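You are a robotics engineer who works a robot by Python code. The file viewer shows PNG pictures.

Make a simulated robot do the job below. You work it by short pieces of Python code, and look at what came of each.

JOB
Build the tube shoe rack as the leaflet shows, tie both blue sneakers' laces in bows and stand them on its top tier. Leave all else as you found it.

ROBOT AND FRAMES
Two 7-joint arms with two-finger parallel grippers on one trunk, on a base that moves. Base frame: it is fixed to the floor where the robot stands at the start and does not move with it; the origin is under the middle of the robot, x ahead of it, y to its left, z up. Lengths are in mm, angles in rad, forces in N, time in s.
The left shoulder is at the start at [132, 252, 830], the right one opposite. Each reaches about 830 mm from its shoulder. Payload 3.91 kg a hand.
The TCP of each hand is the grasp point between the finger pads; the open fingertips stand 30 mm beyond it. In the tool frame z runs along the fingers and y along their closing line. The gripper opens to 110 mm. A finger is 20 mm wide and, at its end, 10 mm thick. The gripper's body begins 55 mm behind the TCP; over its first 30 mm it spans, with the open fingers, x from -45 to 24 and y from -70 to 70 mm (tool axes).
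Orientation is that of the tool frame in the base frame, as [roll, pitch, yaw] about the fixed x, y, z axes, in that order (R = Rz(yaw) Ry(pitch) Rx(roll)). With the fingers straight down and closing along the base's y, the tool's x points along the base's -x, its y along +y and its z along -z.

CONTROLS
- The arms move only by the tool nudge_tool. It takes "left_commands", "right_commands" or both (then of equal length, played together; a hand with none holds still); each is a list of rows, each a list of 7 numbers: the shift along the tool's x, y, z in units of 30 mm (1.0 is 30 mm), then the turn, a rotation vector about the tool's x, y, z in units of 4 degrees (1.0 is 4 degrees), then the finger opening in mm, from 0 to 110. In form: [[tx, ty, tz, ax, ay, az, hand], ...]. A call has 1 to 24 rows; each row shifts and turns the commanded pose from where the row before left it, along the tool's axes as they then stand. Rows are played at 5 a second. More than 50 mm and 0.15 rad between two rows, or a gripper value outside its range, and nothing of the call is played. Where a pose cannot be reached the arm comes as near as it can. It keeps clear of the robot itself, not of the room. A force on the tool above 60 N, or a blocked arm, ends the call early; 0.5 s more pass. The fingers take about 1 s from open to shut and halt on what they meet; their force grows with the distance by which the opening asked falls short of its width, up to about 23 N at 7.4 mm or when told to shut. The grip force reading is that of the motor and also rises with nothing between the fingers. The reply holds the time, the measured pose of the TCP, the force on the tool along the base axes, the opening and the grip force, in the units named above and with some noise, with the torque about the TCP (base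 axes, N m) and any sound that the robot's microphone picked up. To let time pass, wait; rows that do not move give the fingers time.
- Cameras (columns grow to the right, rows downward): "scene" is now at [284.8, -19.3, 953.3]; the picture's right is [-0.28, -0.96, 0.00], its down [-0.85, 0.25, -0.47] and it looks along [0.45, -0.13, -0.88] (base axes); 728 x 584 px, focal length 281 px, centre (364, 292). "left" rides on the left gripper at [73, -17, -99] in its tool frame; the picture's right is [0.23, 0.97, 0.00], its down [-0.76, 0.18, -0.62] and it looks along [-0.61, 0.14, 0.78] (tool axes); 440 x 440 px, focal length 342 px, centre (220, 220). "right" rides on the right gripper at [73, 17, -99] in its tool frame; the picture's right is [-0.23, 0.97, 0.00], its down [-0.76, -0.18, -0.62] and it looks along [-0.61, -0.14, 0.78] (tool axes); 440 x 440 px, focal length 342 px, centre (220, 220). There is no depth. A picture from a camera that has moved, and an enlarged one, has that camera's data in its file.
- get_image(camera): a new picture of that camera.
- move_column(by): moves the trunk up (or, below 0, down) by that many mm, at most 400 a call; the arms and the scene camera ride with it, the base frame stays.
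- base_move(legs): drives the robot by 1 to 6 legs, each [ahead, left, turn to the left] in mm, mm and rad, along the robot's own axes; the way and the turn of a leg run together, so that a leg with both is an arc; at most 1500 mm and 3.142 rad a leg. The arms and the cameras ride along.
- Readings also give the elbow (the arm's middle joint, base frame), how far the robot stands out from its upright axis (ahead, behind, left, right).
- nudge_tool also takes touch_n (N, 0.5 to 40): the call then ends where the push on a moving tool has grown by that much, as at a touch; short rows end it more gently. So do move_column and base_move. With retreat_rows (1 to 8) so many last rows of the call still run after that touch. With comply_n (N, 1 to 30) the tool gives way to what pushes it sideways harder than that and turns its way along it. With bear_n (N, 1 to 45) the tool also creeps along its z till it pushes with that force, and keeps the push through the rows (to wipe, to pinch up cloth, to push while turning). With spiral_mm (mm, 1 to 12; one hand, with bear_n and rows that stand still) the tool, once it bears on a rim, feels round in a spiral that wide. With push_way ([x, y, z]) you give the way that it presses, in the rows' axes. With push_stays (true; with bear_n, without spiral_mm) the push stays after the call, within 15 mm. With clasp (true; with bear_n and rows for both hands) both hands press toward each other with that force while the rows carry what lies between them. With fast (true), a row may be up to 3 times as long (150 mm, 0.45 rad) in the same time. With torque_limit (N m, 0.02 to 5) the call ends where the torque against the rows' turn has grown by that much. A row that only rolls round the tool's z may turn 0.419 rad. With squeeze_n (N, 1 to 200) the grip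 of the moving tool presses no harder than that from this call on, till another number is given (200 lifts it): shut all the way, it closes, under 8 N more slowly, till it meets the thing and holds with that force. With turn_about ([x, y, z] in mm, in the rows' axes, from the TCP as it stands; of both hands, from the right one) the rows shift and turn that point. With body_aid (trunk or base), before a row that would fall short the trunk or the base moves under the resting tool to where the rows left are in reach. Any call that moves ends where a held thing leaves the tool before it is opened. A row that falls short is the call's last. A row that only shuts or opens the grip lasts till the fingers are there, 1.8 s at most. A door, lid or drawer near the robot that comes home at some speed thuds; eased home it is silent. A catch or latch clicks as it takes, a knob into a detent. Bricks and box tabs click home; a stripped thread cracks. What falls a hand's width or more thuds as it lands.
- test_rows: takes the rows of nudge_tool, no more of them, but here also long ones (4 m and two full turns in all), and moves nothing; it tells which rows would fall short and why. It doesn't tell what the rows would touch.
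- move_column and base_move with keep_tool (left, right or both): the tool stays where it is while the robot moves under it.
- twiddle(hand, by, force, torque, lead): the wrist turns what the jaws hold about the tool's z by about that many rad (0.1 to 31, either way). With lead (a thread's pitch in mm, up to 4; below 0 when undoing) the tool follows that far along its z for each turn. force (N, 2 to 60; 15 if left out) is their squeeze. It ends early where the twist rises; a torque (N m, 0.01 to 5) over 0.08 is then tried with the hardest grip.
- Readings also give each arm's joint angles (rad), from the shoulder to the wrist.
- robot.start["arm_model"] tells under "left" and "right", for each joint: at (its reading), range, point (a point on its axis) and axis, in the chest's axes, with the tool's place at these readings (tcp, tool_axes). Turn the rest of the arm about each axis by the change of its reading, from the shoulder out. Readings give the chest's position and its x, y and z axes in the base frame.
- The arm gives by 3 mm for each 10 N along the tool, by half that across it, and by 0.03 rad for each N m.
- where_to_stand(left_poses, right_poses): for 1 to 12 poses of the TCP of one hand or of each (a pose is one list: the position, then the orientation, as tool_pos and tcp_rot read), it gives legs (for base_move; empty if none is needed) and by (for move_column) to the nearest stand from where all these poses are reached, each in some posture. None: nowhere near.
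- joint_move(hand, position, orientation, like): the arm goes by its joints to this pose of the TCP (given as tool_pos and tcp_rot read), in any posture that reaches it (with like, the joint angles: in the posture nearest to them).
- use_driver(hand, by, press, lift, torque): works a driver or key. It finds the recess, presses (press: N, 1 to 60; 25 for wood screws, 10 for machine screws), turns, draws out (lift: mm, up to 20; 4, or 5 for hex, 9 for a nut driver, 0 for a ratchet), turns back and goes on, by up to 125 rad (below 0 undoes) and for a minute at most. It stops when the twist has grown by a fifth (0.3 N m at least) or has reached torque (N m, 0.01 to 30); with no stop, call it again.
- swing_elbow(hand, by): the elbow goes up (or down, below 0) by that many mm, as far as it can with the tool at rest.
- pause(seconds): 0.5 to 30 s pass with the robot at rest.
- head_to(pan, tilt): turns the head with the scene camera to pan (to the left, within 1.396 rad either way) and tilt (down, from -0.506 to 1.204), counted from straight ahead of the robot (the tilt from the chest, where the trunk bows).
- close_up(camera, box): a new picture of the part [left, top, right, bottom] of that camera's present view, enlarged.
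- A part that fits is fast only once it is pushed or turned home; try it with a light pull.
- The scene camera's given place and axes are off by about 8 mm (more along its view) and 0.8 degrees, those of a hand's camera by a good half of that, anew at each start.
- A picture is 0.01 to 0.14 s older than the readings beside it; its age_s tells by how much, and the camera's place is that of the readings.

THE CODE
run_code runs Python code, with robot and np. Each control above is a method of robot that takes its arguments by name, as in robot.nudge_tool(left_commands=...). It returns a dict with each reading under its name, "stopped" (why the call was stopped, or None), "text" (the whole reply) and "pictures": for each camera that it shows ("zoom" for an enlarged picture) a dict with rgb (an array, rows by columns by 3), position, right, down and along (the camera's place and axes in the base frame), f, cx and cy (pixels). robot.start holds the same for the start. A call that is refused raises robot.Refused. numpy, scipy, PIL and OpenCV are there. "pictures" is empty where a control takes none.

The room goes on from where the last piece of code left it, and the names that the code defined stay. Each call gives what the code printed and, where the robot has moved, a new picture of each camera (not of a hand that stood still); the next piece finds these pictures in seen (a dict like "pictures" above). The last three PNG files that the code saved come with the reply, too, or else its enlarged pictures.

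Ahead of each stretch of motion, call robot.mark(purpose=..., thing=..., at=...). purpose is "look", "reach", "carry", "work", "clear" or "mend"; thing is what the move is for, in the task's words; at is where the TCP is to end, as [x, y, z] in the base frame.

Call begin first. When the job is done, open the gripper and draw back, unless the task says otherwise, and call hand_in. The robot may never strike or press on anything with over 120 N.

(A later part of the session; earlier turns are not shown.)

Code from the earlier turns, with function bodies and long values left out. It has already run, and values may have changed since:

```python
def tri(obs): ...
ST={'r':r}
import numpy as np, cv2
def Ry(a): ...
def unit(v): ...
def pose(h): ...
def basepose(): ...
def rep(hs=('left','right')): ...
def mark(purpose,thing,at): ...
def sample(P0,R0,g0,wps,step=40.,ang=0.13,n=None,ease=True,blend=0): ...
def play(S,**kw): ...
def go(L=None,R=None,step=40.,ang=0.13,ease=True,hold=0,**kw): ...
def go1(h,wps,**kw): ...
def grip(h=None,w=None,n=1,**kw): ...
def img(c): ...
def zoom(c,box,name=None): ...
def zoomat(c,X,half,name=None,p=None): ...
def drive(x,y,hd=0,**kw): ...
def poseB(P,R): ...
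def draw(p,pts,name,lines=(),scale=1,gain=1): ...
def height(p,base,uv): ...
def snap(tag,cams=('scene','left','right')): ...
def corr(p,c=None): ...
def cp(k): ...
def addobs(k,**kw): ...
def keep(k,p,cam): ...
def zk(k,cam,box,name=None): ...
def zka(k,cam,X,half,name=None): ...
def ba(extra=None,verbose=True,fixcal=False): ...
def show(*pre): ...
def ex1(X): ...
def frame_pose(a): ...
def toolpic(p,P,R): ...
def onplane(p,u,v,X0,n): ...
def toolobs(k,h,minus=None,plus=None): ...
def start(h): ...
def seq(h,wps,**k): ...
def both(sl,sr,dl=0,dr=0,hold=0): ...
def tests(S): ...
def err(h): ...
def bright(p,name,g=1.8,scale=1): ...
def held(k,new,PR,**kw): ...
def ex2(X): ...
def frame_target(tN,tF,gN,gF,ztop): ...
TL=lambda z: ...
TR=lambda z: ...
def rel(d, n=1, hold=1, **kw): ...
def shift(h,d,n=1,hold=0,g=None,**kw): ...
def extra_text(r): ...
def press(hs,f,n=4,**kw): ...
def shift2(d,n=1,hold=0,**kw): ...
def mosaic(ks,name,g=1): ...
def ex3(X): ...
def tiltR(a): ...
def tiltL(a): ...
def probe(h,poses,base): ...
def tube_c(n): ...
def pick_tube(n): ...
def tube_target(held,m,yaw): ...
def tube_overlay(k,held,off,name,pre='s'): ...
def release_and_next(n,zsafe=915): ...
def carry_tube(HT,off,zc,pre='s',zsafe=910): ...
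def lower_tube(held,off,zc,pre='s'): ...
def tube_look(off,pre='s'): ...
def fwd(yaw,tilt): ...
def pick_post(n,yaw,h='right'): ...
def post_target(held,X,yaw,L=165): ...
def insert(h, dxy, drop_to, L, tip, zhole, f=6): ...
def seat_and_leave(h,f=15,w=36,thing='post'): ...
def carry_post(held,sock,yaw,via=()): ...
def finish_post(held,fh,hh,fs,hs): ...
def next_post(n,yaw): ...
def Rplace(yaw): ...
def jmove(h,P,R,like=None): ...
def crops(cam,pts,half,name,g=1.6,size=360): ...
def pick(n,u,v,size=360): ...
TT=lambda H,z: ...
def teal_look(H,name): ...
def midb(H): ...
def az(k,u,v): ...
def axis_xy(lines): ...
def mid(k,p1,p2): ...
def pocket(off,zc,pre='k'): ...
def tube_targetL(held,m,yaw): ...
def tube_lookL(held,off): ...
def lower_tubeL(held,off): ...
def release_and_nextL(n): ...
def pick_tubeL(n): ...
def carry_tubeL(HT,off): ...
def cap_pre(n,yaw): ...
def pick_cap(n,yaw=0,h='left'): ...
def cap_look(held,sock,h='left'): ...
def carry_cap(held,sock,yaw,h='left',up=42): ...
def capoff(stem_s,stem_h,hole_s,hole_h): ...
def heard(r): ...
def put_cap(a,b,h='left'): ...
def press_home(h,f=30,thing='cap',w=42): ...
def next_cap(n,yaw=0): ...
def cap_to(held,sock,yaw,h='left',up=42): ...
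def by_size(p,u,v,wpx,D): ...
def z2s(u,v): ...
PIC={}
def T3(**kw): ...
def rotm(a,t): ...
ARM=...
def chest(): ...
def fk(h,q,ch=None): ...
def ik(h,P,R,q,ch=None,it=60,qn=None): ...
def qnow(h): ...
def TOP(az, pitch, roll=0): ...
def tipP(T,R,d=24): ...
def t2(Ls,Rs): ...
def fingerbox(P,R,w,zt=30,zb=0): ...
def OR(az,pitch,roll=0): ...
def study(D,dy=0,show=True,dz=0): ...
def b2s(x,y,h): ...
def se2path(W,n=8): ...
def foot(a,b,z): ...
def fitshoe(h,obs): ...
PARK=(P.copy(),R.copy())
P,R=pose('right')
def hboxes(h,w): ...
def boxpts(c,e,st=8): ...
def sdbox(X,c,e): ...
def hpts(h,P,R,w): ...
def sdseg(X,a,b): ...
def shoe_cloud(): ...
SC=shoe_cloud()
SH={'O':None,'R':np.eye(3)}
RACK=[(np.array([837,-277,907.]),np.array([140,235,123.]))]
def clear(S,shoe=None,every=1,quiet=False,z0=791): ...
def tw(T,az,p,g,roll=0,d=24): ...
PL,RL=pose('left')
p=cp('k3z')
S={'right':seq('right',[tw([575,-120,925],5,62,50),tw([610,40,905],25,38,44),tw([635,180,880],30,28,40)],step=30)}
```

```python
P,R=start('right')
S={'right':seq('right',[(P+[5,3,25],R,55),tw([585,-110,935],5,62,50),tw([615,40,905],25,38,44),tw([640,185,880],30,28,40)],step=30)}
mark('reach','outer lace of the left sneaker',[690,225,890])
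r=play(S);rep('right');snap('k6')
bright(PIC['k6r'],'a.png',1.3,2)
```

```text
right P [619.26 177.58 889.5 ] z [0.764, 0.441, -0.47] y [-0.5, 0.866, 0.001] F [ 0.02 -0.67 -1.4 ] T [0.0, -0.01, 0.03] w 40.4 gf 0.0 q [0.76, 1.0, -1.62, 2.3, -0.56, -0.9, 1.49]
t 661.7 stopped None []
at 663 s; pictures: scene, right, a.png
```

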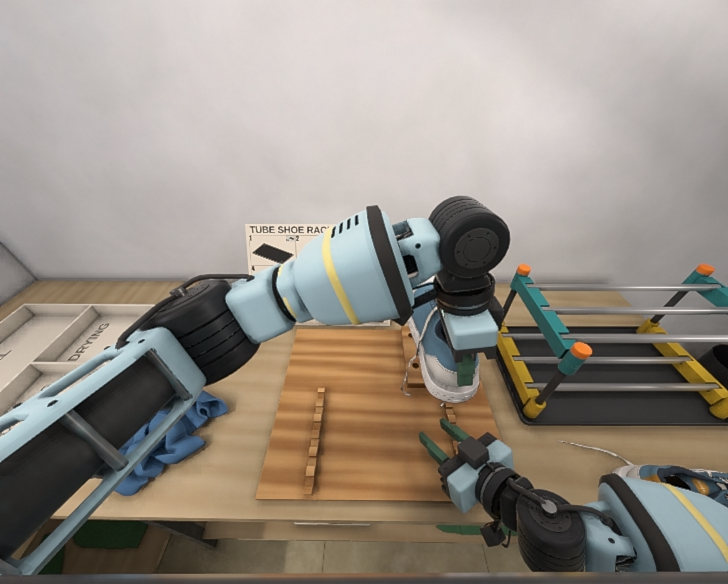

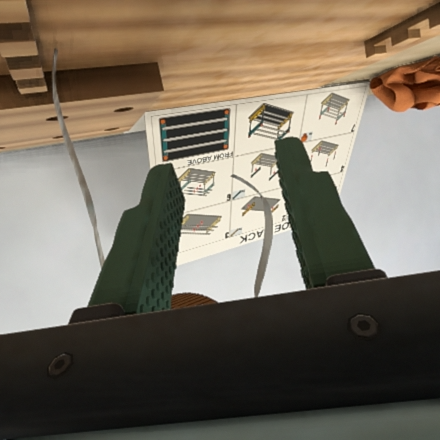

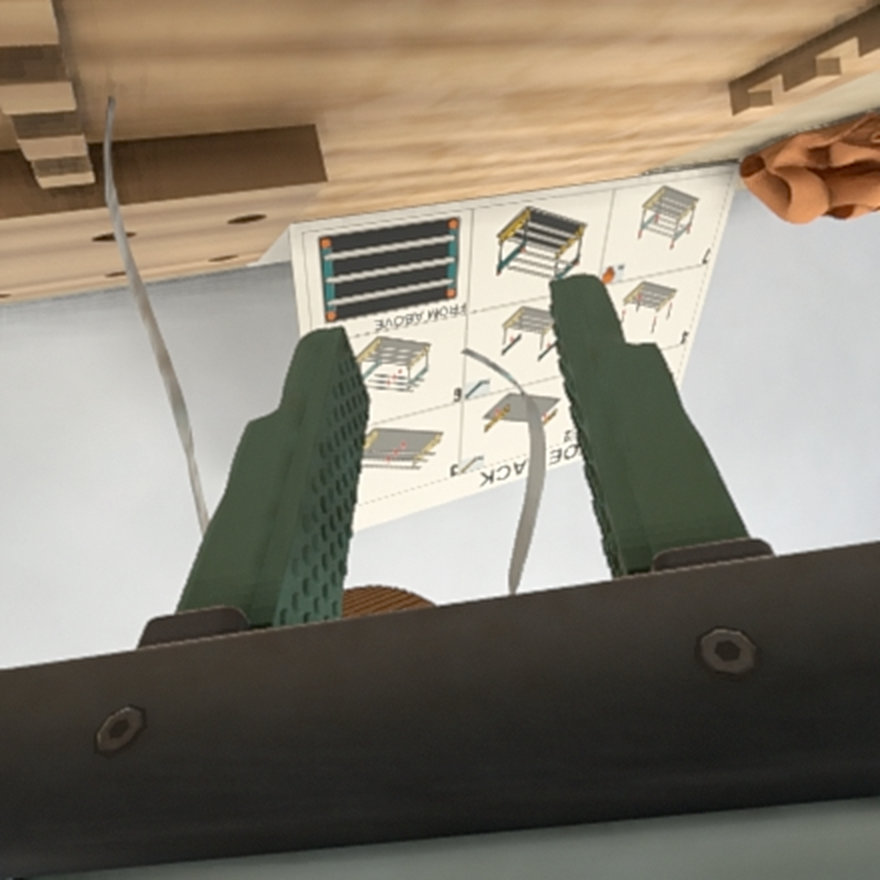

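```python
zk('k6z','scene',[385,300,505,420],'a.png')
print(T3(k6z=(200,470),k6r=(232,175)))
print(T3(k6z=(158,440),k6r=(266,200)))
print(T3(k6z=(341,513),k6r=(55.5,48)))
def rayl(p,u,v,a,b):
    d=unit(p['along']+p['right']*(u-p['cx'])/p['f']+p['down']*(v-p['cy'])/p['f']);return (p['position']+a*d,p['position']+b*d)
p=cp('k6z')
draw(cp('k6r'),[],'b.png',lines=[rayl(p,*uv,520,720) for uv in[(200,470),(158,440),(175,375),(200,295),(341,513)]],scale=2,gain=1.2)
```

```text
(array([706.86, 221.4 , 882.65]), [0.3, 0.3])
(array([707.94, 241.87, 904.21]), [0.7, 0.7])
(array([734.01, 140.09, 791.03]), [0.2, 0.2])
at 665 s; pictures: a.png, b.png
```

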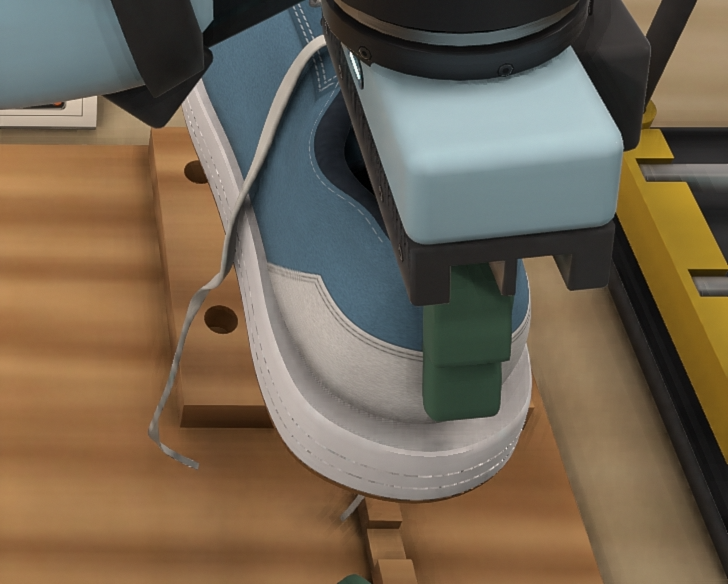

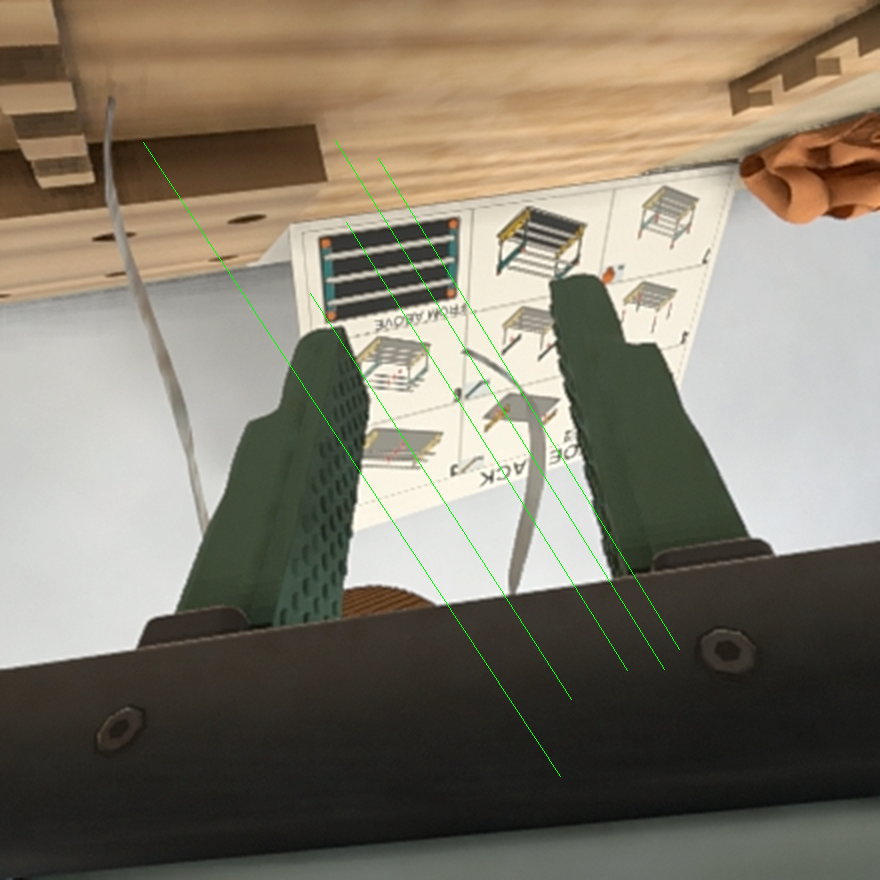

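```python
def curve3(kA,ptsA,kB,ptsB,n=None):
    # for each point of polyline A find where its ray meets polyline B
    pa,pb=cp(kA),cp(kB);B=np.array(ptsB,float);t=np.linspace(0,len(B)-1,200);Bs=np.column_stack([np.interp(t,np.arange(len(B)),B[:,k]) for k in(0,1)]);out=[]
    for uv in ptsA:
        c=[tri([(pa,*uv),(pb,*b)]) for b in Bs];j=int(np.argmin([sum(x[1]) for x in c]));out.append(c[j][0]);print(np.round(c[j][0],1),c[j][1],j)
    return np.array(out)
CA=curve3('k6z',[(196,466),(153,432),(163,400),(172,372),(183,335)],'k6r',[(232,175),(250,184),(264,196),(269,215),(267,240),(261,275),(257,298)])
TA=np.array([np.interp(925,CA[1:,2],CA[1:,k]) for k in range(3)]);print(TA)
Rg=OR(30,9);S={'right':seq('right',[(tipP(TA-Rg[:,2]*45,Rg,17),Rg,36),(tipP(TA,Rg,17),Rg,36)],step=16)}
print(len(S['right']));tests(S);clear(S)
```

```text
[707.8 223.3 884. ] [0.0, 0.0] 5
[715.9 242.1 897.3] [0.0, 0.0] 51
[712.1 241.  929. ] [0.0, 0.0] 127
[716.3 238.2 943. ] [0.0, 0.0] 147
[722.3 234.9 960. ] [0.1, 0.1] 169
[712.61 241.13 925.  ]
9
every row is in reach
arms 235.8@8  | fingers 108.3@6 rfinb/tipa | hand-arm 84.3@8 ltipb | hands 71.2@5 ltipb/dark | r_armz 108.5@8  | r_bench 45.4@0 cam | r_jmarg 23.1@0  | r_shoe 21.0@8 dark | r_tipbench 81.5@0 tipb | r_tipshoe 59.2@5 finb | rack 145.7@8 rarm
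at 668 s; pictures: scene
```

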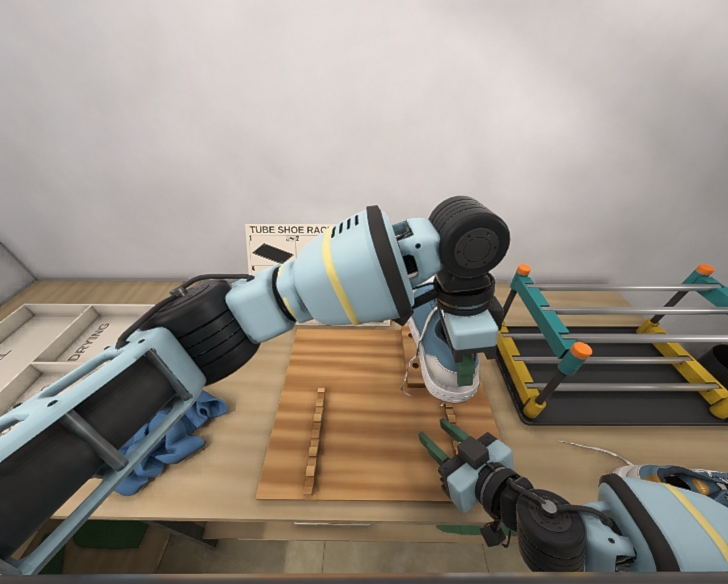

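```python
mark('reach','outer lace of the left sneaker',S['right'][-1][0])
r=play(S);rep('right');snap('k7')
zk('k7rz','right',[120,80,340,300],'a.png')
zk('k7z','scene',[375,330,485,440],'b.png')
```

```text
right P [698.86 232.66 930.6 ] z [0.854, 0.496, -0.159] y [-0.501, 0.865, 0.004] F [ 0.38 -0.61  0.3 ] T [-0.04, -0.01, -0.02] w 35.9 gf 0.0 q [0.79, 0.79, -1.51, 2.09, -0.86, -0.83, 1.7]
t 670.6 stopped None []
at 673 s; pictures: scene, right, a.png, b.png
```

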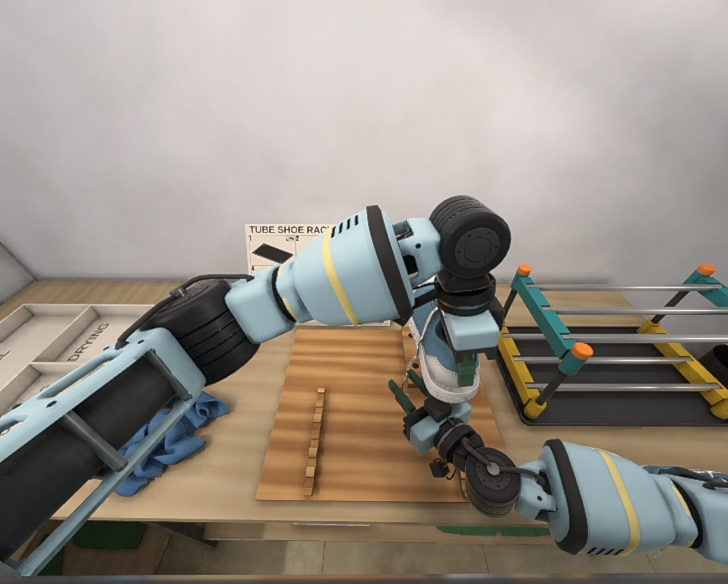

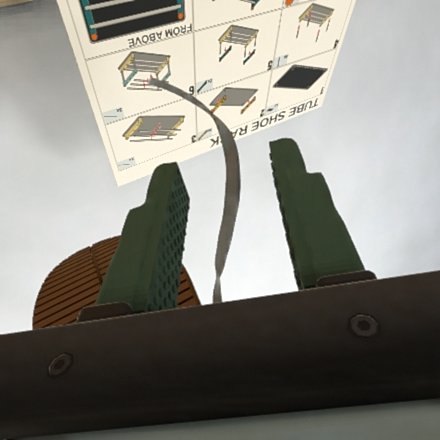

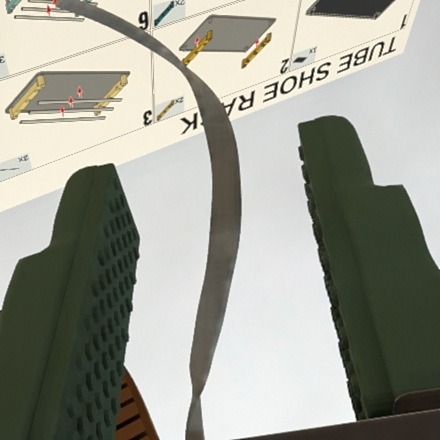

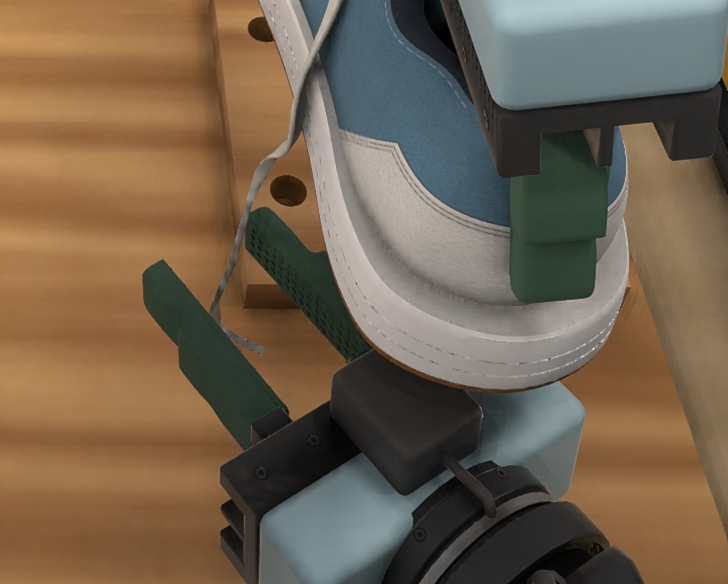

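```python
def totool(h,X): P,R=pose(h);return (np.array(X)-P)@R
C=curve3('k7z',[(262,351),(216,318),(224,285),(234,260),(243,230)],'k7rz',[(60,5),(130,30),(188,68),(218,120),(227,200),(217,290),(197,390),(195,438)])
print(totool('right',C))
```

```text
[708.6 222.7 882.9] [0.1, 0.1] 4
[714.  241.5 897.9] [0.0, 0.0] 55
[733.6 235.6 888.7] [0.1, 0.1] 17
[713.9 238.4 939.4] [0.0, 0.0] 136
[718.4 235.8 952. ] [0.0, 0.0] 150
[[ 46.53 -13.71  10.99]
 [ 29.48  -0.06  22.5 ]
 [ 36.28 -15.06  37.75]
 [-11.21  -2.51  14.25]
 [-24.1   -6.99  14.87]]
at 673 s; pictures: none, as the robot has not moved
```

```python
r=grip('right',0);rep('right');extra_text(r);snap('k8')
zk('k8rz','right',[120,40,340,260],'a.png')
zk('k8z','scene',[375,310,485,420],'b.png')
```

```text
right P [698.78 232.47 930.4 ] z [0.854, 0.496, -0.159] y [-0.501, 0.865, 0.004] F [-0.38 -0.82 -0.1 ] T [-0.02, 0.01, 0.0] w 2.8 gf 23.0 q [0.79, 0.79, -1.51, 2.09, -0.86, -0.83, 1.7]
t 676.0 stopped None []
  > stops so far: 1
at 679 s; pictures: scene, right, a.png, b.png
```

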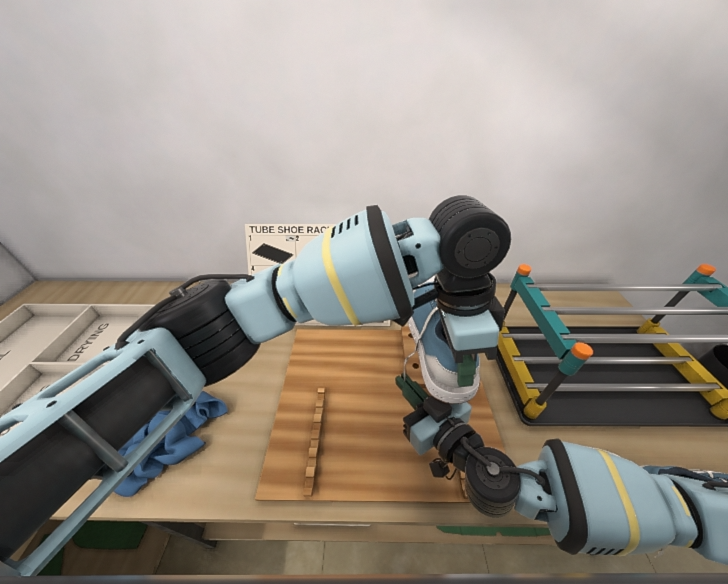

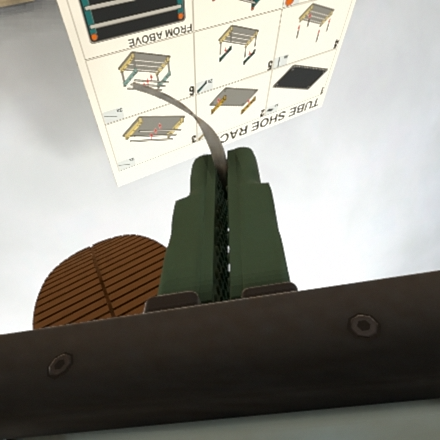

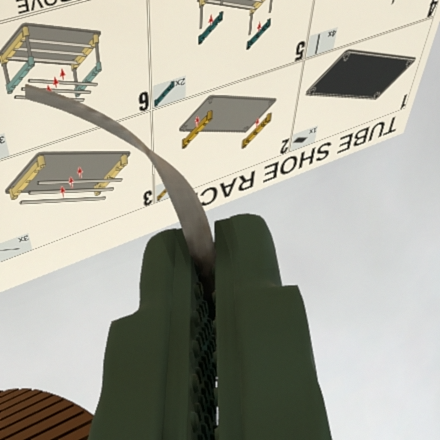

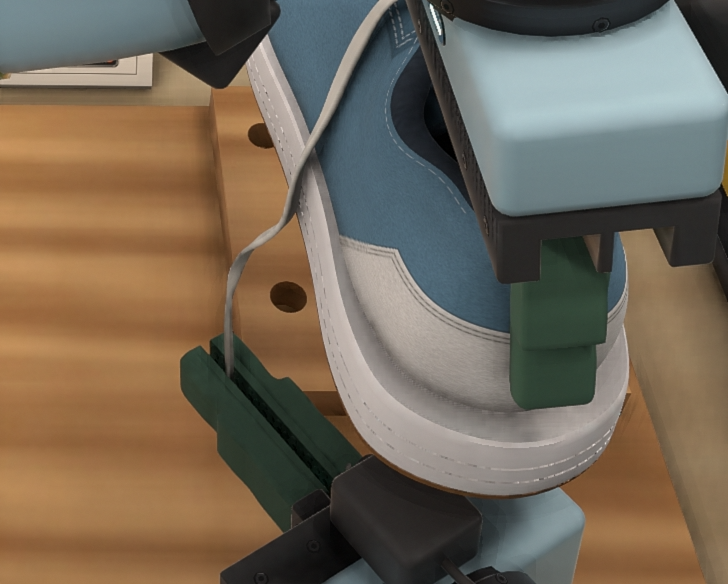

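```python
PL,RL=start('left');PR,RR=start('right');O0=PL+[90,0,17]
print('lace grip rel',PR+RR[:,2]*17-O0)
relw=[tw([-95,70,-165],38,11,0,d=17),tw([-150,62,-112],50,18,0,d=17),tw([-156,42,-32],58,27,0,d=17)]
sr0=seq('right',[(O0+P,R,g) for P,R,g in relw],step=16)
N=len(sr0);sl=sample(PL,RL,0,[(PL+[0,139,0],RL,0)],n=N)
sr=[(P+sl[i][0]-PL,R,g) for i,(P,R,g) in enumerate(sr0)]
S={'left':sl,'right':sr}
shoeL=lambda i,st:(st['left'][0]+[90,0,17],np.eye(3))
print(N);tests(S);clear({'right':sr0},shoe=shoeL);clear(S,shoe=shoeL)
print([round(float(np.linalg.norm(P+R[:,2]*17-R[:,0]*10-O0-[0,15,0]))) for P,R,g in sr0])
```

```text
lace grip rel [ -32.39   61.13 -184.  ]
16
right hand would fall short: row 12, 13, 14, 15, 16 (row 12: joint 4 at its end (1 is at the shoulder); short by 9.0 mm and 0.017 rad; no clear posture reaches the last pose from here; it does with the base -71.0 mm ahead and -71.0 to the left; it does with the tool turned by [0.262, -0.035, 0.0] rad about the base axes; with body_aid the robot looks for a place from which the rows are in reach)
arms 139.2@15  | fingers 31.5@15 rfinb/finb | hand-arm 80.1@14 lbody | hands 10.9@15 rdark/body | r_armz 111.9@0  | r_bench 48.9@0 cam | r_jmarg 0.0@9  | r_shoe 12.9@6 body | r_tipbench 124.5@0 tipb | r_tipshoe 35.1@7 finb | rack 148.0@0 rarm
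arms 135.4@15  | fingers 44.5@15 lfinb/finb | hand-arm 72.2@15 lbody | hands 11.6@15 rdark/body | l_armz 313.2@15  | l_bench 341.7@0 body | l_jmarg 19.0@15  | l_shoe 27.3@0 body | l_tipbench 268.6@15 tipa | l_tipshoe -6.5@15 finb | r_armz 111.9@0  | r_bench 48.9@0 cam | r_jmarg 0.0@11  | r_shoe 14.3@6 body | r_tipbench 124.5@0 tipb | r_tipshoe 37.3@7 finb | rack 96.3@14 rarm
[183, 183, 184, 187, 189, 186, 184, 184, 185, 185, 178, 172, 166, 162, 159, 158]
at 683 s; pictures: scene
```

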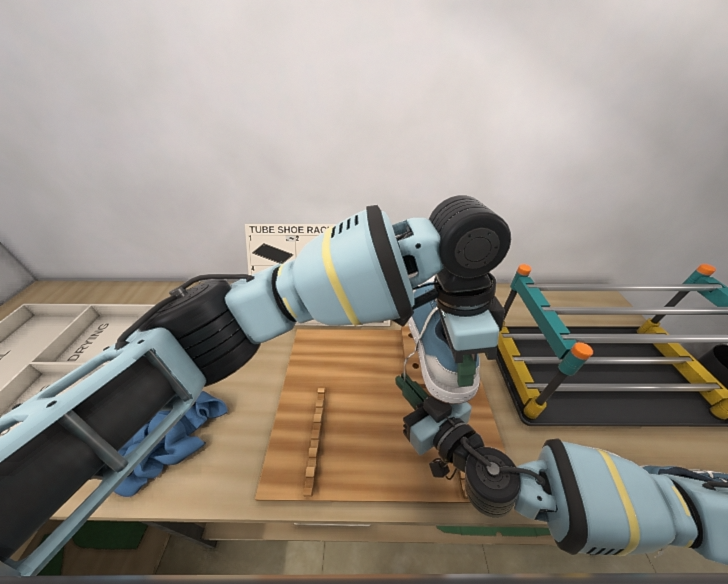

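```python
relw=[tw([-95,70,-165],38,11,0,d=17),tw([-152,62,-112],50,18,0,d=17),tw([-162,42,-34],56,26,0,d=17)]
def mk():
    PL,RL=start('left');O0=PL+[90,0,17]
    sr0=seq('right',[(O0+P,R,g) for P,R,g in relw],step=13)
    N=len(sr0);t=np.arange(1,N+1)/N;t=t*t*(3-2*t)
    d=np.array([8,318-PL[1],897-PL[2]])
    u=np.arange(1,N+1)/N
    off=np.column_stack([d[0]*t,d[1]*t,d[2]*(0.5*t+0.5*u**1.6)])
    return {'left':[(PL+o,RL,0) for o in off],'right':[(P+o,R,g) for o,(P,R,g) in zip(off,sr0)]}
S=mk();print(len(S['left']));tests(S);clear(S,shoe=shoeL)
```

```text
19
every row is in reach
arms 154.8@18  | fingers 50.8@18 lfinb/finb | hand-arm 92.0@17 lbody | hands 20.7@18 rdark/body | l_armz 232.0@18  | l_bench 146.7@18 body | l_jmarg 26.0@0  | l_shoe 27.3@0 body | l_tipbench 73.6@18 tipa | l_tipshoe -6.5@18 finb | r_armz 100.6@11  | r_bench 25.3@11 cam | r_jmarg 35.9@17  | r_shoe 14.8@7 body | r_tipbench 74.3@18 tipa | r_tipshoe 38.4@8 finb | rack 126.3@18 rarm
at 685 s; pictures: scene
```

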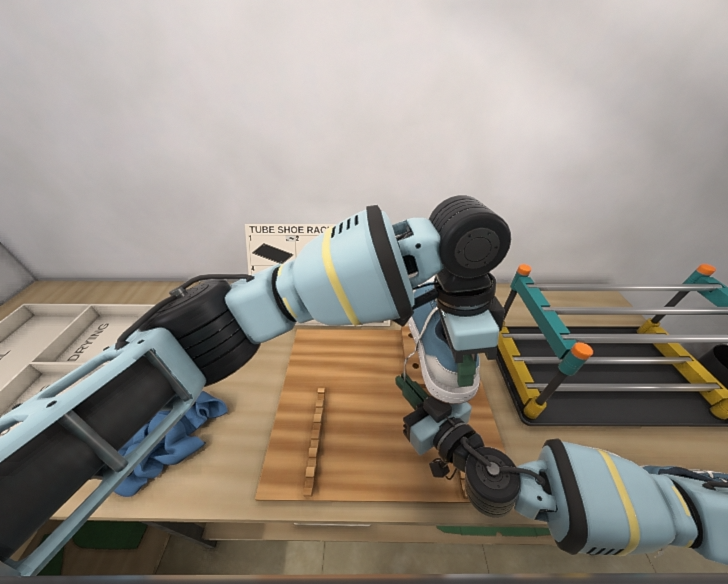

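```python
mark('mend','left blue sneaker (lay its laces out anew)',[410,318,897])
r=drive(50,318,0);CMD={}
if not r['stopped']:
    S=mk()
    if tests(S): r=play(S)
rep();snap('k9')
zk('k9z','scene',[290,400,470,560],'a.png')
```

```text
base [ 52.27 315.86] 0.09 None [439.0, 280.0, 314.0, 533.0]
every row is in reach
left P [419.91 318.25 895.5 ] z [-0.149, -0.167, -0.975] y [0.989, -0.02, -0.148] F [ 0.04  0.09 -3.5 ] T [-0.01, 0.37, -0.01] w 29.6 gf 23.4 q [1.17, 0.3, -1.38, 1.68, 1.22, -1.51, -0.27]
right P [338.03 348.21 885.8 ] z [0.506, 0.743, -0.437] y [-0.826, 0.563, 0.001] F [ 0.17  0.36 -0.3 ] T [0.05, -0.02, -0.04] w 2.8 gf 23.2 q [0.96, 0.58, -1.81, 2.14, -0.43, -0.77, 1.3]
t 699.5 stopped None []
at 702 s; pictures: scene, right, left, a.png
```

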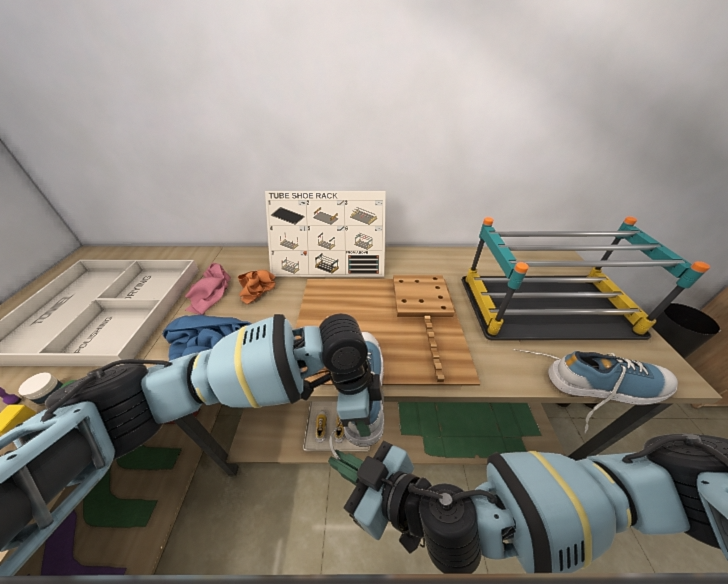

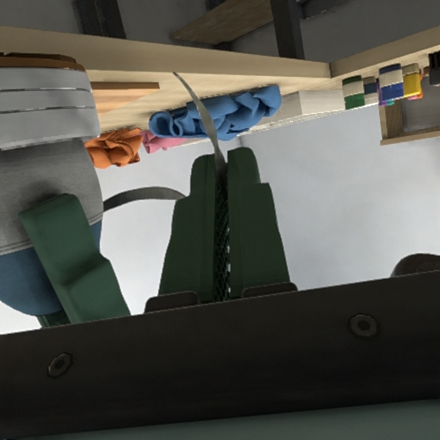

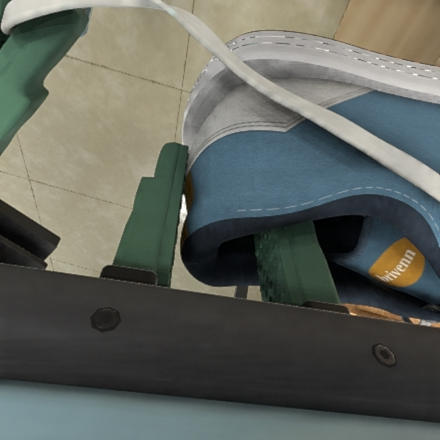

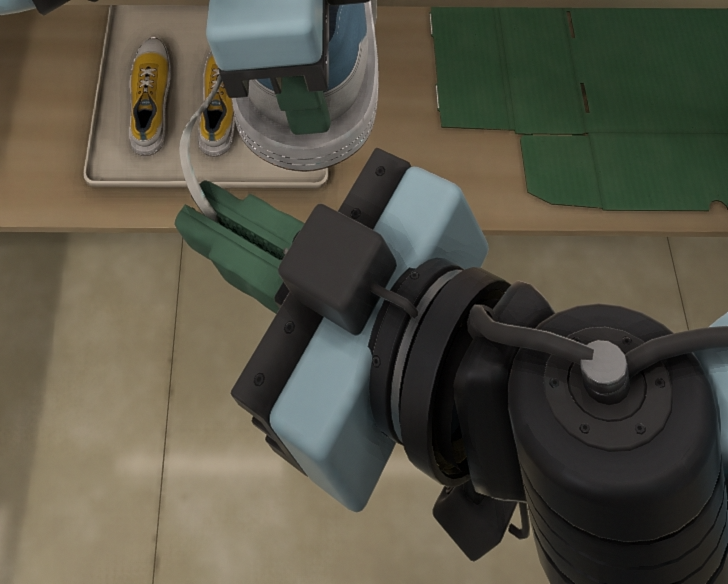

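```python
zk('k9z2','scene',[340,350,440,460],'a.png')
```

```text
at 704 s; pictures: a.png
```

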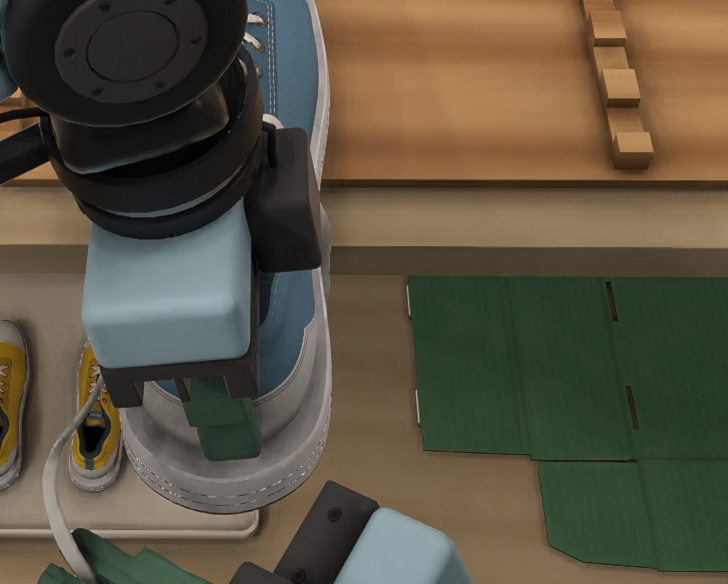

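```python
mark('carry','left blue sneaker (set down for tying)',[680,318,876])
b=basepose();r=drive(312,b[1]-1,0);CMD={}
rep();snap('m0')
zk('m0z','scene',[290,400,470,560],'a.png')
```

```text
base [313.79 316.32] -0.03 None [446.0, 280.0, 387.0, 479.0]
left P [681.47 317.37 895.2 ] z [-0.149, -0.167, -0.975] y [0.989, -0.021, -0.148] F [-0.08  1.03 -3.4 ] T [-0.01, 0.37, 0.02] w 29.4 gf 23.2 q [1.17, 0.3, -1.38, 1.68, 1.22, -1.51, -0.27]
right P [599.65 346.97 886.3 ] z [0.508, 0.742, -0.437] y [-0.825, 0.565, 0.001] F [-0.23  0.22  0.  ] T [0.03, -0.0, 0.02] w 2.8 gf 23.2 q [0.95, 0.58, -1.81, 2.14, -0.43, -0.77, 1.3]
t 713.8 stopped None []
at 716 s; pictures: scene, right, left, a.png
```

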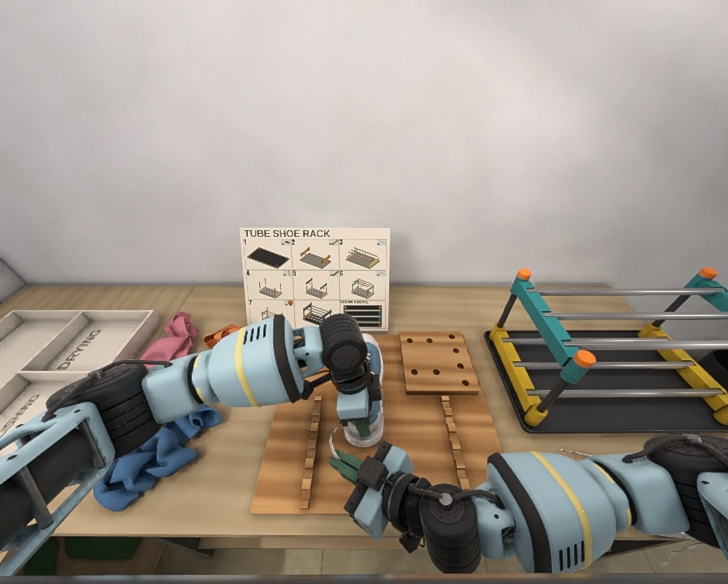

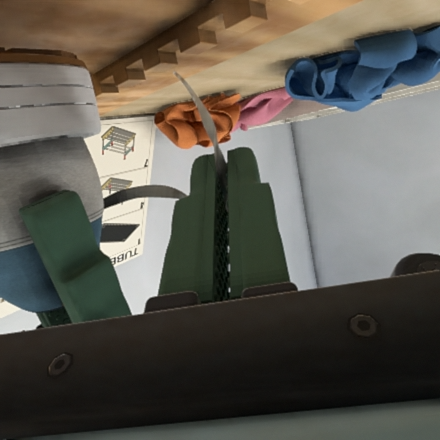

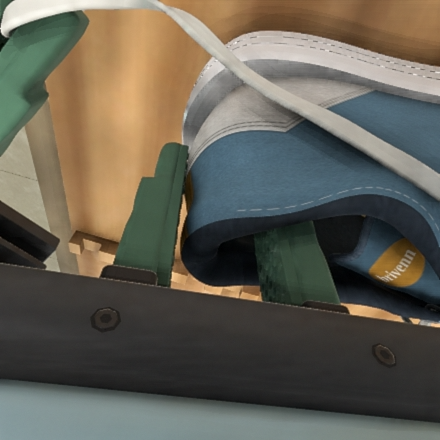

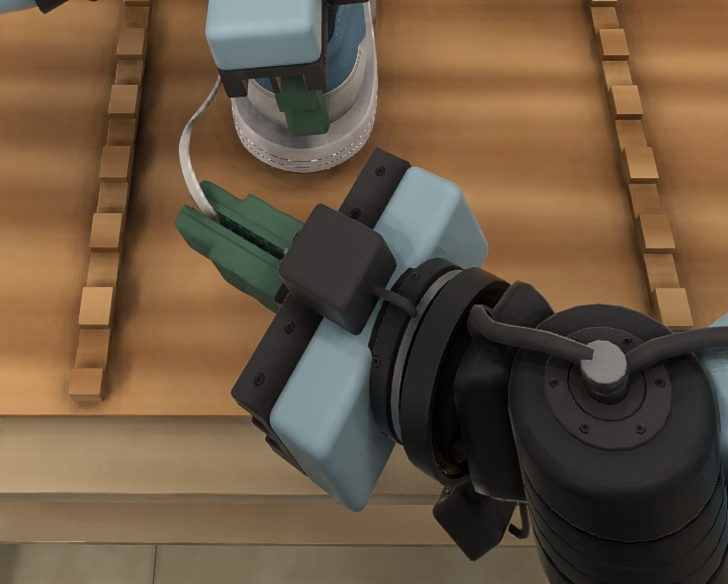

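```python
PL,RL=start('left');RL=Ry(-1.3)@RL;O0=PL+[90,0,17]
relb=[tw([-152,62,-112],50,18,0,d=17),tw([-95,70,-165],38,11,0,d=17),tw([-40,55,-180],33,9,0,d=17)]
sr0=seq('right',[(O0+P,R,g) for P,R,g in relb],step=12)
N=len(sr0);u=np.arange(1,N+1)/N;sm=lambda t:np.clip(t,0,1)**2*(3-2*np.clip(t,0,1))
d=np.array([660-PL[0],155-PL[1],1100-PL[2]])
off=np.column_stack([d[0]*sm((u-.4)/.6),d[1]*sm((u-.35)/.65),d[2]*(0.6*sm(u)+0.4*(1-(1-u)**1.6))])
S={'left':[(PL+o,RL,0) for o in off],'right':[(P+o,R,g) for o,(P,R,g) in zip(off,sr0)]}
print(N);tests(S);clear(S,shoe=shoeL)
```

```text
20
every row is in reach
arms 158.9@0  | fingers 52.3@0 lfinb/finb | hand-arm 93.0@0 lbody | hands 24.3@0 rdark/body | l_armz 230.9@0  | l_bench 152.3@0 body | l_jmarg 20.7@19  | l_shoe 27.3@0 body | l_tipbench 79.2@0 tipa | l_tipshoe -6.5@19 finb | r_armz 100.8@7  | r_bench 24.9@6 cam | r_jmarg 31.7@16  | r_shoe 15.1@11 body | r_tipbench 72.1@2 tipb | r_tipshoe 38.4@9 finb | rack 111.4@0 rarm
at 718 s; pictures: scene
```

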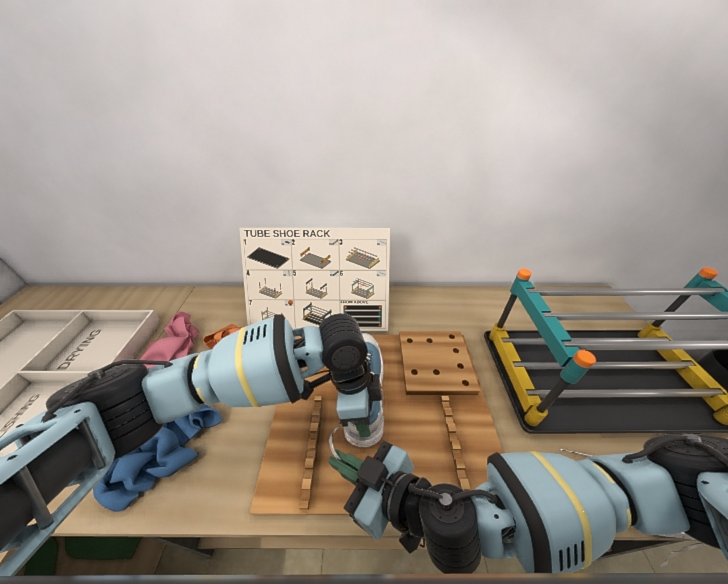

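```python
d=np.array([660-PL[0],155-PL[1],1110-PL[2]])
off=np.column_stack([d[0]*sm((u-.4)/.6),d[1]*sm((u-.35)/.65),d[2]*(0.6*sm(u)+0.4*(1-(1-u)**1.6))])
S={'left':[(PL+o,RL,0) for o in off],'right':[(P+o,R,g) for o,(P,R,g) in zip(off,sr0)]}
mark('mend','left blue sneaker (free its inner lace)',S['left'][-1][0])
if tests(S): r=play(S)
rep();snap('m1')
zk('m1z','scene',[400,300,540,440],'a.png')
```

```text
every row is in reach
left P [ 658.7   154.92 1106.4 ] z [-0.138, -0.167, -0.976] y [0.99, -0.022, -0.136] F [ 1.24  0.31 -4.4 ] T [0.01, 0.37, 0.01] w 29.4 gf 22.2 q [1.58, -0.18, -1.25, 1.42, 1.49, -1.72, -0.01]
right P [695.25 199.2  948.7 ] z [0.827, 0.539, -0.159] y [-0.546, 0.838, -0.0] F [ 0.34 -0.7   0.6 ] T [-0.01, 0.03, -0.03] w 2.8 gf 22.5 q [0.79, 0.93, -1.52, 2.2, -0.89, -0.77, 1.72]
t 723.6 stopped None []
at 726 s; pictures: scene, right, left, a.png
```

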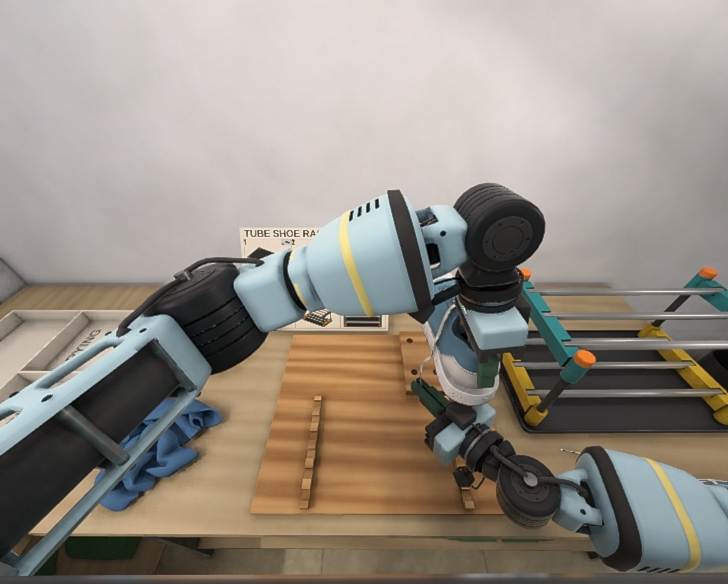

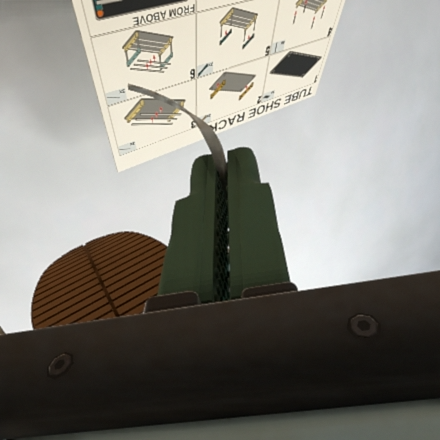

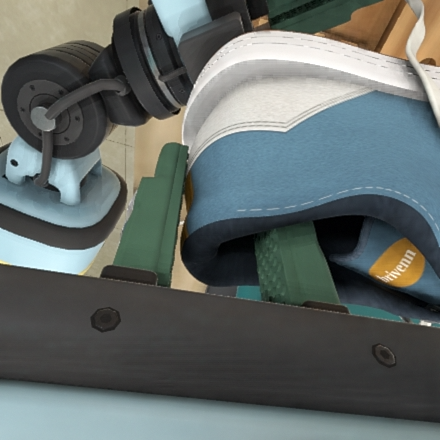

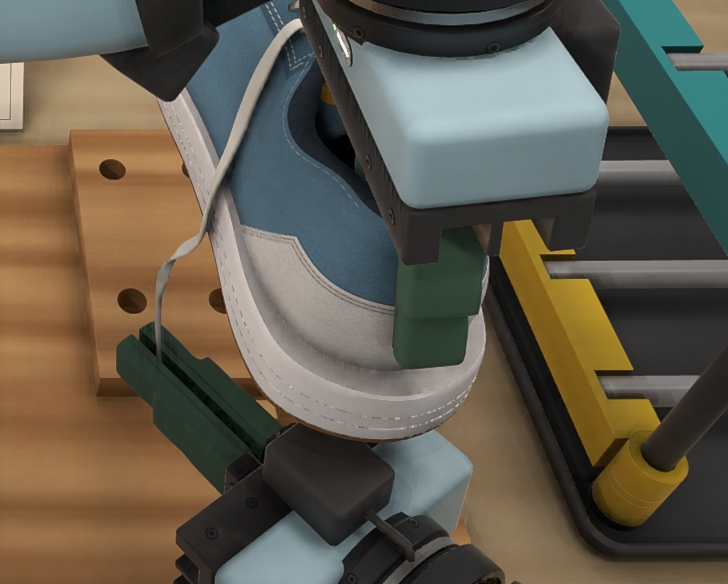

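```python
p=cp('k6r')
for uv in[(55,48),(55,100),(75,170),(103,265)]: print([np.round(onplane(p,*uv,np.array([0,y,0]),np.array([0,1,0]))) for y in(125,132,140)])
p=cp('k0z');Pk=np.array([348.66,369.4,1057.2])
for uv in[(243,300),(250,360),(258,420),(265,465),(262,492)]: print([np.round(onplane(p,*uv,np.array([0,Pk[1]-y,0]),np.array([0,1,0]))-Pk-[90,0,17]) for y in(45,52)])
zk('m1lz','left',[60,0,300,240],'a.png')
```

```text
[array([449., 125., 895.]), array([585., 132., 845.]), array([740., 140., 789.])]
[array([342., 125., 913.]), array([719., 132., 823.]), array([1150.,  140.,  720.])]
[array([357., 125., 881.]), array([700., 132., 862.]), array([1092.,  140.,  840.])]
[array([387., 125., 847.]), array([663., 132., 906.]), array([979., 140., 974.])]
[array([-33., -45., -32.]), array([-64., -52.,  12.])]
[array([-37., -45., -85.]), array([-67., -52., -36.])]
[array([ -38.,  -45., -152.]), array([-68., -52., -95.])]
[array([ -37.,  -45., -216.]), array([ -67.,  -52., -152.])]
[array([ -57.,  -45., -213.]), array([ -85.,  -52., -149.])]
at 728 s; pictures: a.png
```

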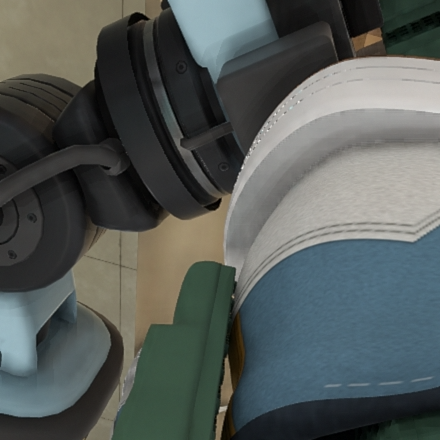

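```python
PL,RL=start('left');O0=PL+[90,0,17]
relw=[tw([-38,56,-180],47,10,0,d=17),tw([-95,70,-165],44,11,0,d=17),tw([-152,62,-112],50,18,0,d=17),tw([-162,42,-34],56,26,0,d=17)]
sr0=seq('right',[(O0+P,R,g) for P,R,g in relw],step=13,ang=0.07)
N=len(sr0);u=np.arange(1,N+1)/N;v=np.clip((u-.08)/.92,0,1)
d=np.array([680-PL[0],320-PL[1],890-PL[2]])
off=np.column_stack([d[0]*sm(v),d[1]*sm(v),d[2]*(0.6*sm(v)+0.4*v**1.6)])
S={'left':[(PL+o,RL,0) for o in off],'right':[(P+o,R,g) for o,(P,R,g) in zip(off,sr0)]}
print(N);ok=tests(S);c=clear(S,shoe=shoeL)
if ok and c['r_shoe'][0]>8 and c['hands'][0]>10 and c['r_bench'][0]>12:
    mark('carry','left blue sneaker (set down for tying)',S['left'][-1][0])
    r=play(S);rep();snap('m2')
    zk('m2z','scene',[340,350,510,500],'a.png')
```

```text
22
every row is in reach
arms 154.7@21  | fingers 50.9@21 rfinb/finb | hand-arm 88.7@3 ltipb | hands 20.6@21 rdark/body | l_armz 226.8@21  | l_bench 139.8@21 body | l_jmarg 21.9@1  | l_shoe 27.3@0 body | l_tipbench 66.6@21 tipa | l_tipshoe -6.5@21 finb | r_armz 90.8@14  | r_bench 15.6@14 cam | r_jmarg 32.1@0  | r_shoe 11.6@10 body | r_tipbench 66.0@17 tipa | r_tipshoe 38.0@11 finb | rack 99.1@3 rarm
left P [678.56 320.14 887.  ] z [-0.138, -0.167, -0.976] y [0.99, -0.024, -0.136] F [ 0.19 -0.31 -3.1 ] T [-0.0, 0.38, 0.01] w 29.4 gf 22.7 q [1.22, 0.32, -1.46, 1.69, 1.24, -1.43, -0.25]
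right P [598.96 349.05 880.  ] z [0.504, 0.747, -0.434] y [-0.829, 0.559, -0.001] F [0.71 0.11 0.3 ] T [-0.0, -0.01, 0.03] w 2.8 gf 23.2 q [0.94, 0.58, -1.81, 2.12, -0.44, -0.76, 1.3]
t 734.8 stopped None []
at 737 s; pictures: scene, right, left, a.png
```

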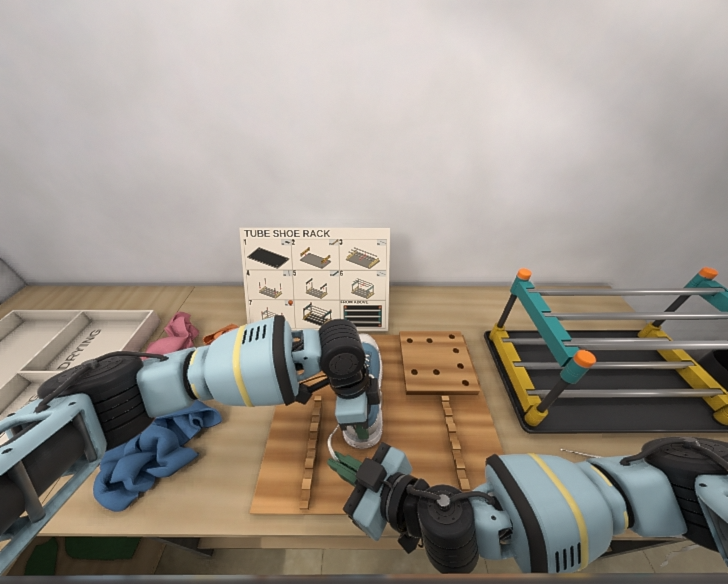

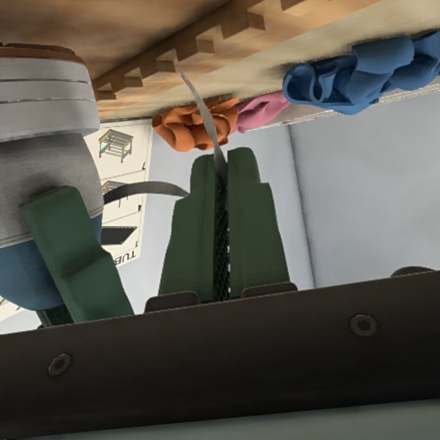

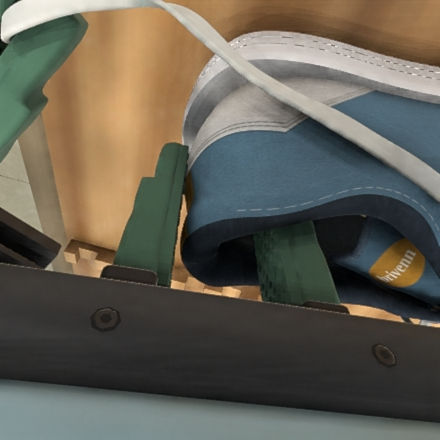

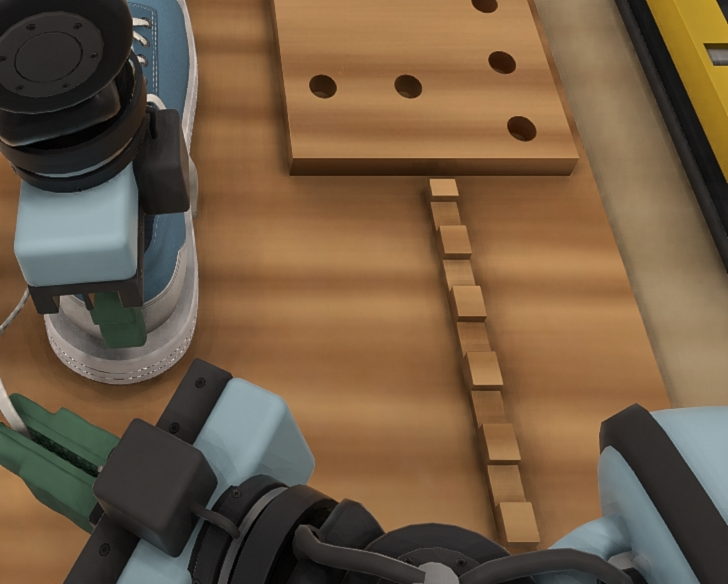

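```python
PL,RL=start('left');RL=Ry(-0.6)@RL;O0=PL+[90,0,17]
relb=[tw([-156,55,-112],46,16,0,d=17),tw([-108,38,-142],30,9,0,d=17),tw([-56,-8,-140],18,5,0,d=17)]
sr0=seq('right',[(O0+P,R,g) for P,R,g in relb],step=11,ang=0.07)
N=len(sr0);u=np.arange(1,N+1)/N
d=np.array([695-PL[0],160-PL[1],1130-PL[2]])
off=np.column_stack([d[0]*sm(u),d[1]*sm((u-.25)/.75),d[2]*(0.6*sm(u*1.25)+0.4*(1-(1-np.clip(u*1.25,0,1))**1.6))])
S={'left':[(PL+o,RL,0) for o in off],'right':[(P+o,R,g) for o,(P,R,g) in zip(off,sr0)]}
print(N);ok=tests(S);c=clear(S,shoe=shoeL)
```

```text
20
every row is in reach
arms 157.6@0  | fingers 51.4@0 rfinb/finb | hand-arm 92.4@0 lbody | hands 23.0@0 rdark/body | l_armz 238.0@0  | l_bench 151.6@0 body | l_jmarg 21.9@19  | l_shoe 28.2@19 body | l_tipbench 77.7@0 tipa | l_tipshoe -6.7@0 finb | r_armz 117.0@1  | r_bench 35.1@0 cam | r_jmarg 12.1@15  | r_shoe 20.4@19 dark | r_tipbench 72.8@0 tipb | r_tipshoe 30.1@19 fina | rack 104.6@19 rbody
at 739 s; pictures: scene
```

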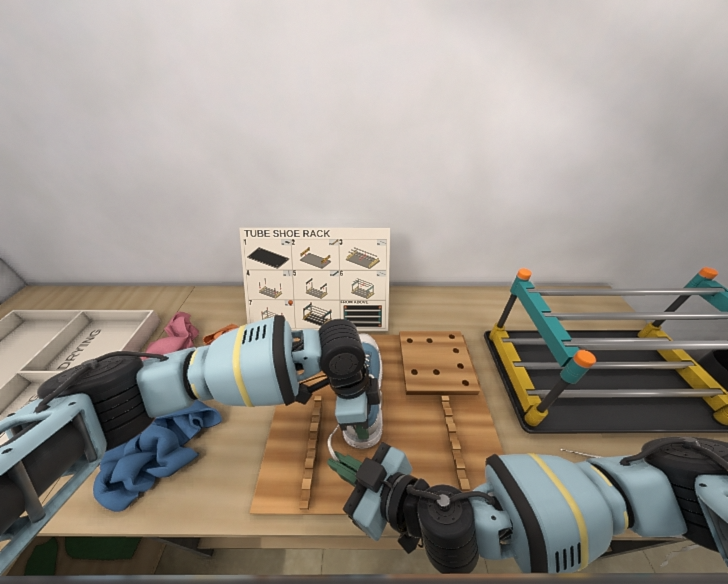

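```python
mark('mend','left blue sneaker (free its inner lace)',S['left'][-1][0])
r=play(S);rep();snap('m3')
bright(PIC['m3r'],'a.png',1.3,2)
```

```text
left P [ 694.66  158.2  1128.  ] z [-0.126, -0.168, -0.978] y [0.992, -0.022, -0.124] F [-0.23  0.22 -2.9 ] T [-0.01, 0.39, -0.02] w 29.4 gf 22.6 q [1.65, -0.18, -1.24, 1.3, 1.52, -1.72, -0.11]
right P [ 713.53  146.33 1007.3 ] z [0.946, 0.311, -0.089] y [-0.312, 0.95, 0.002] F [-0.48 -0.33 -0.4 ] T [0.01, -0.02, 0.03] w 2.8 gf 22.8 q [0.81, 1.01, -1.45, 2.34, -0.81, -1.04, 1.68]
t 744.4 stopped None []
at 746 s; pictures: scene, right, left, a.png
```

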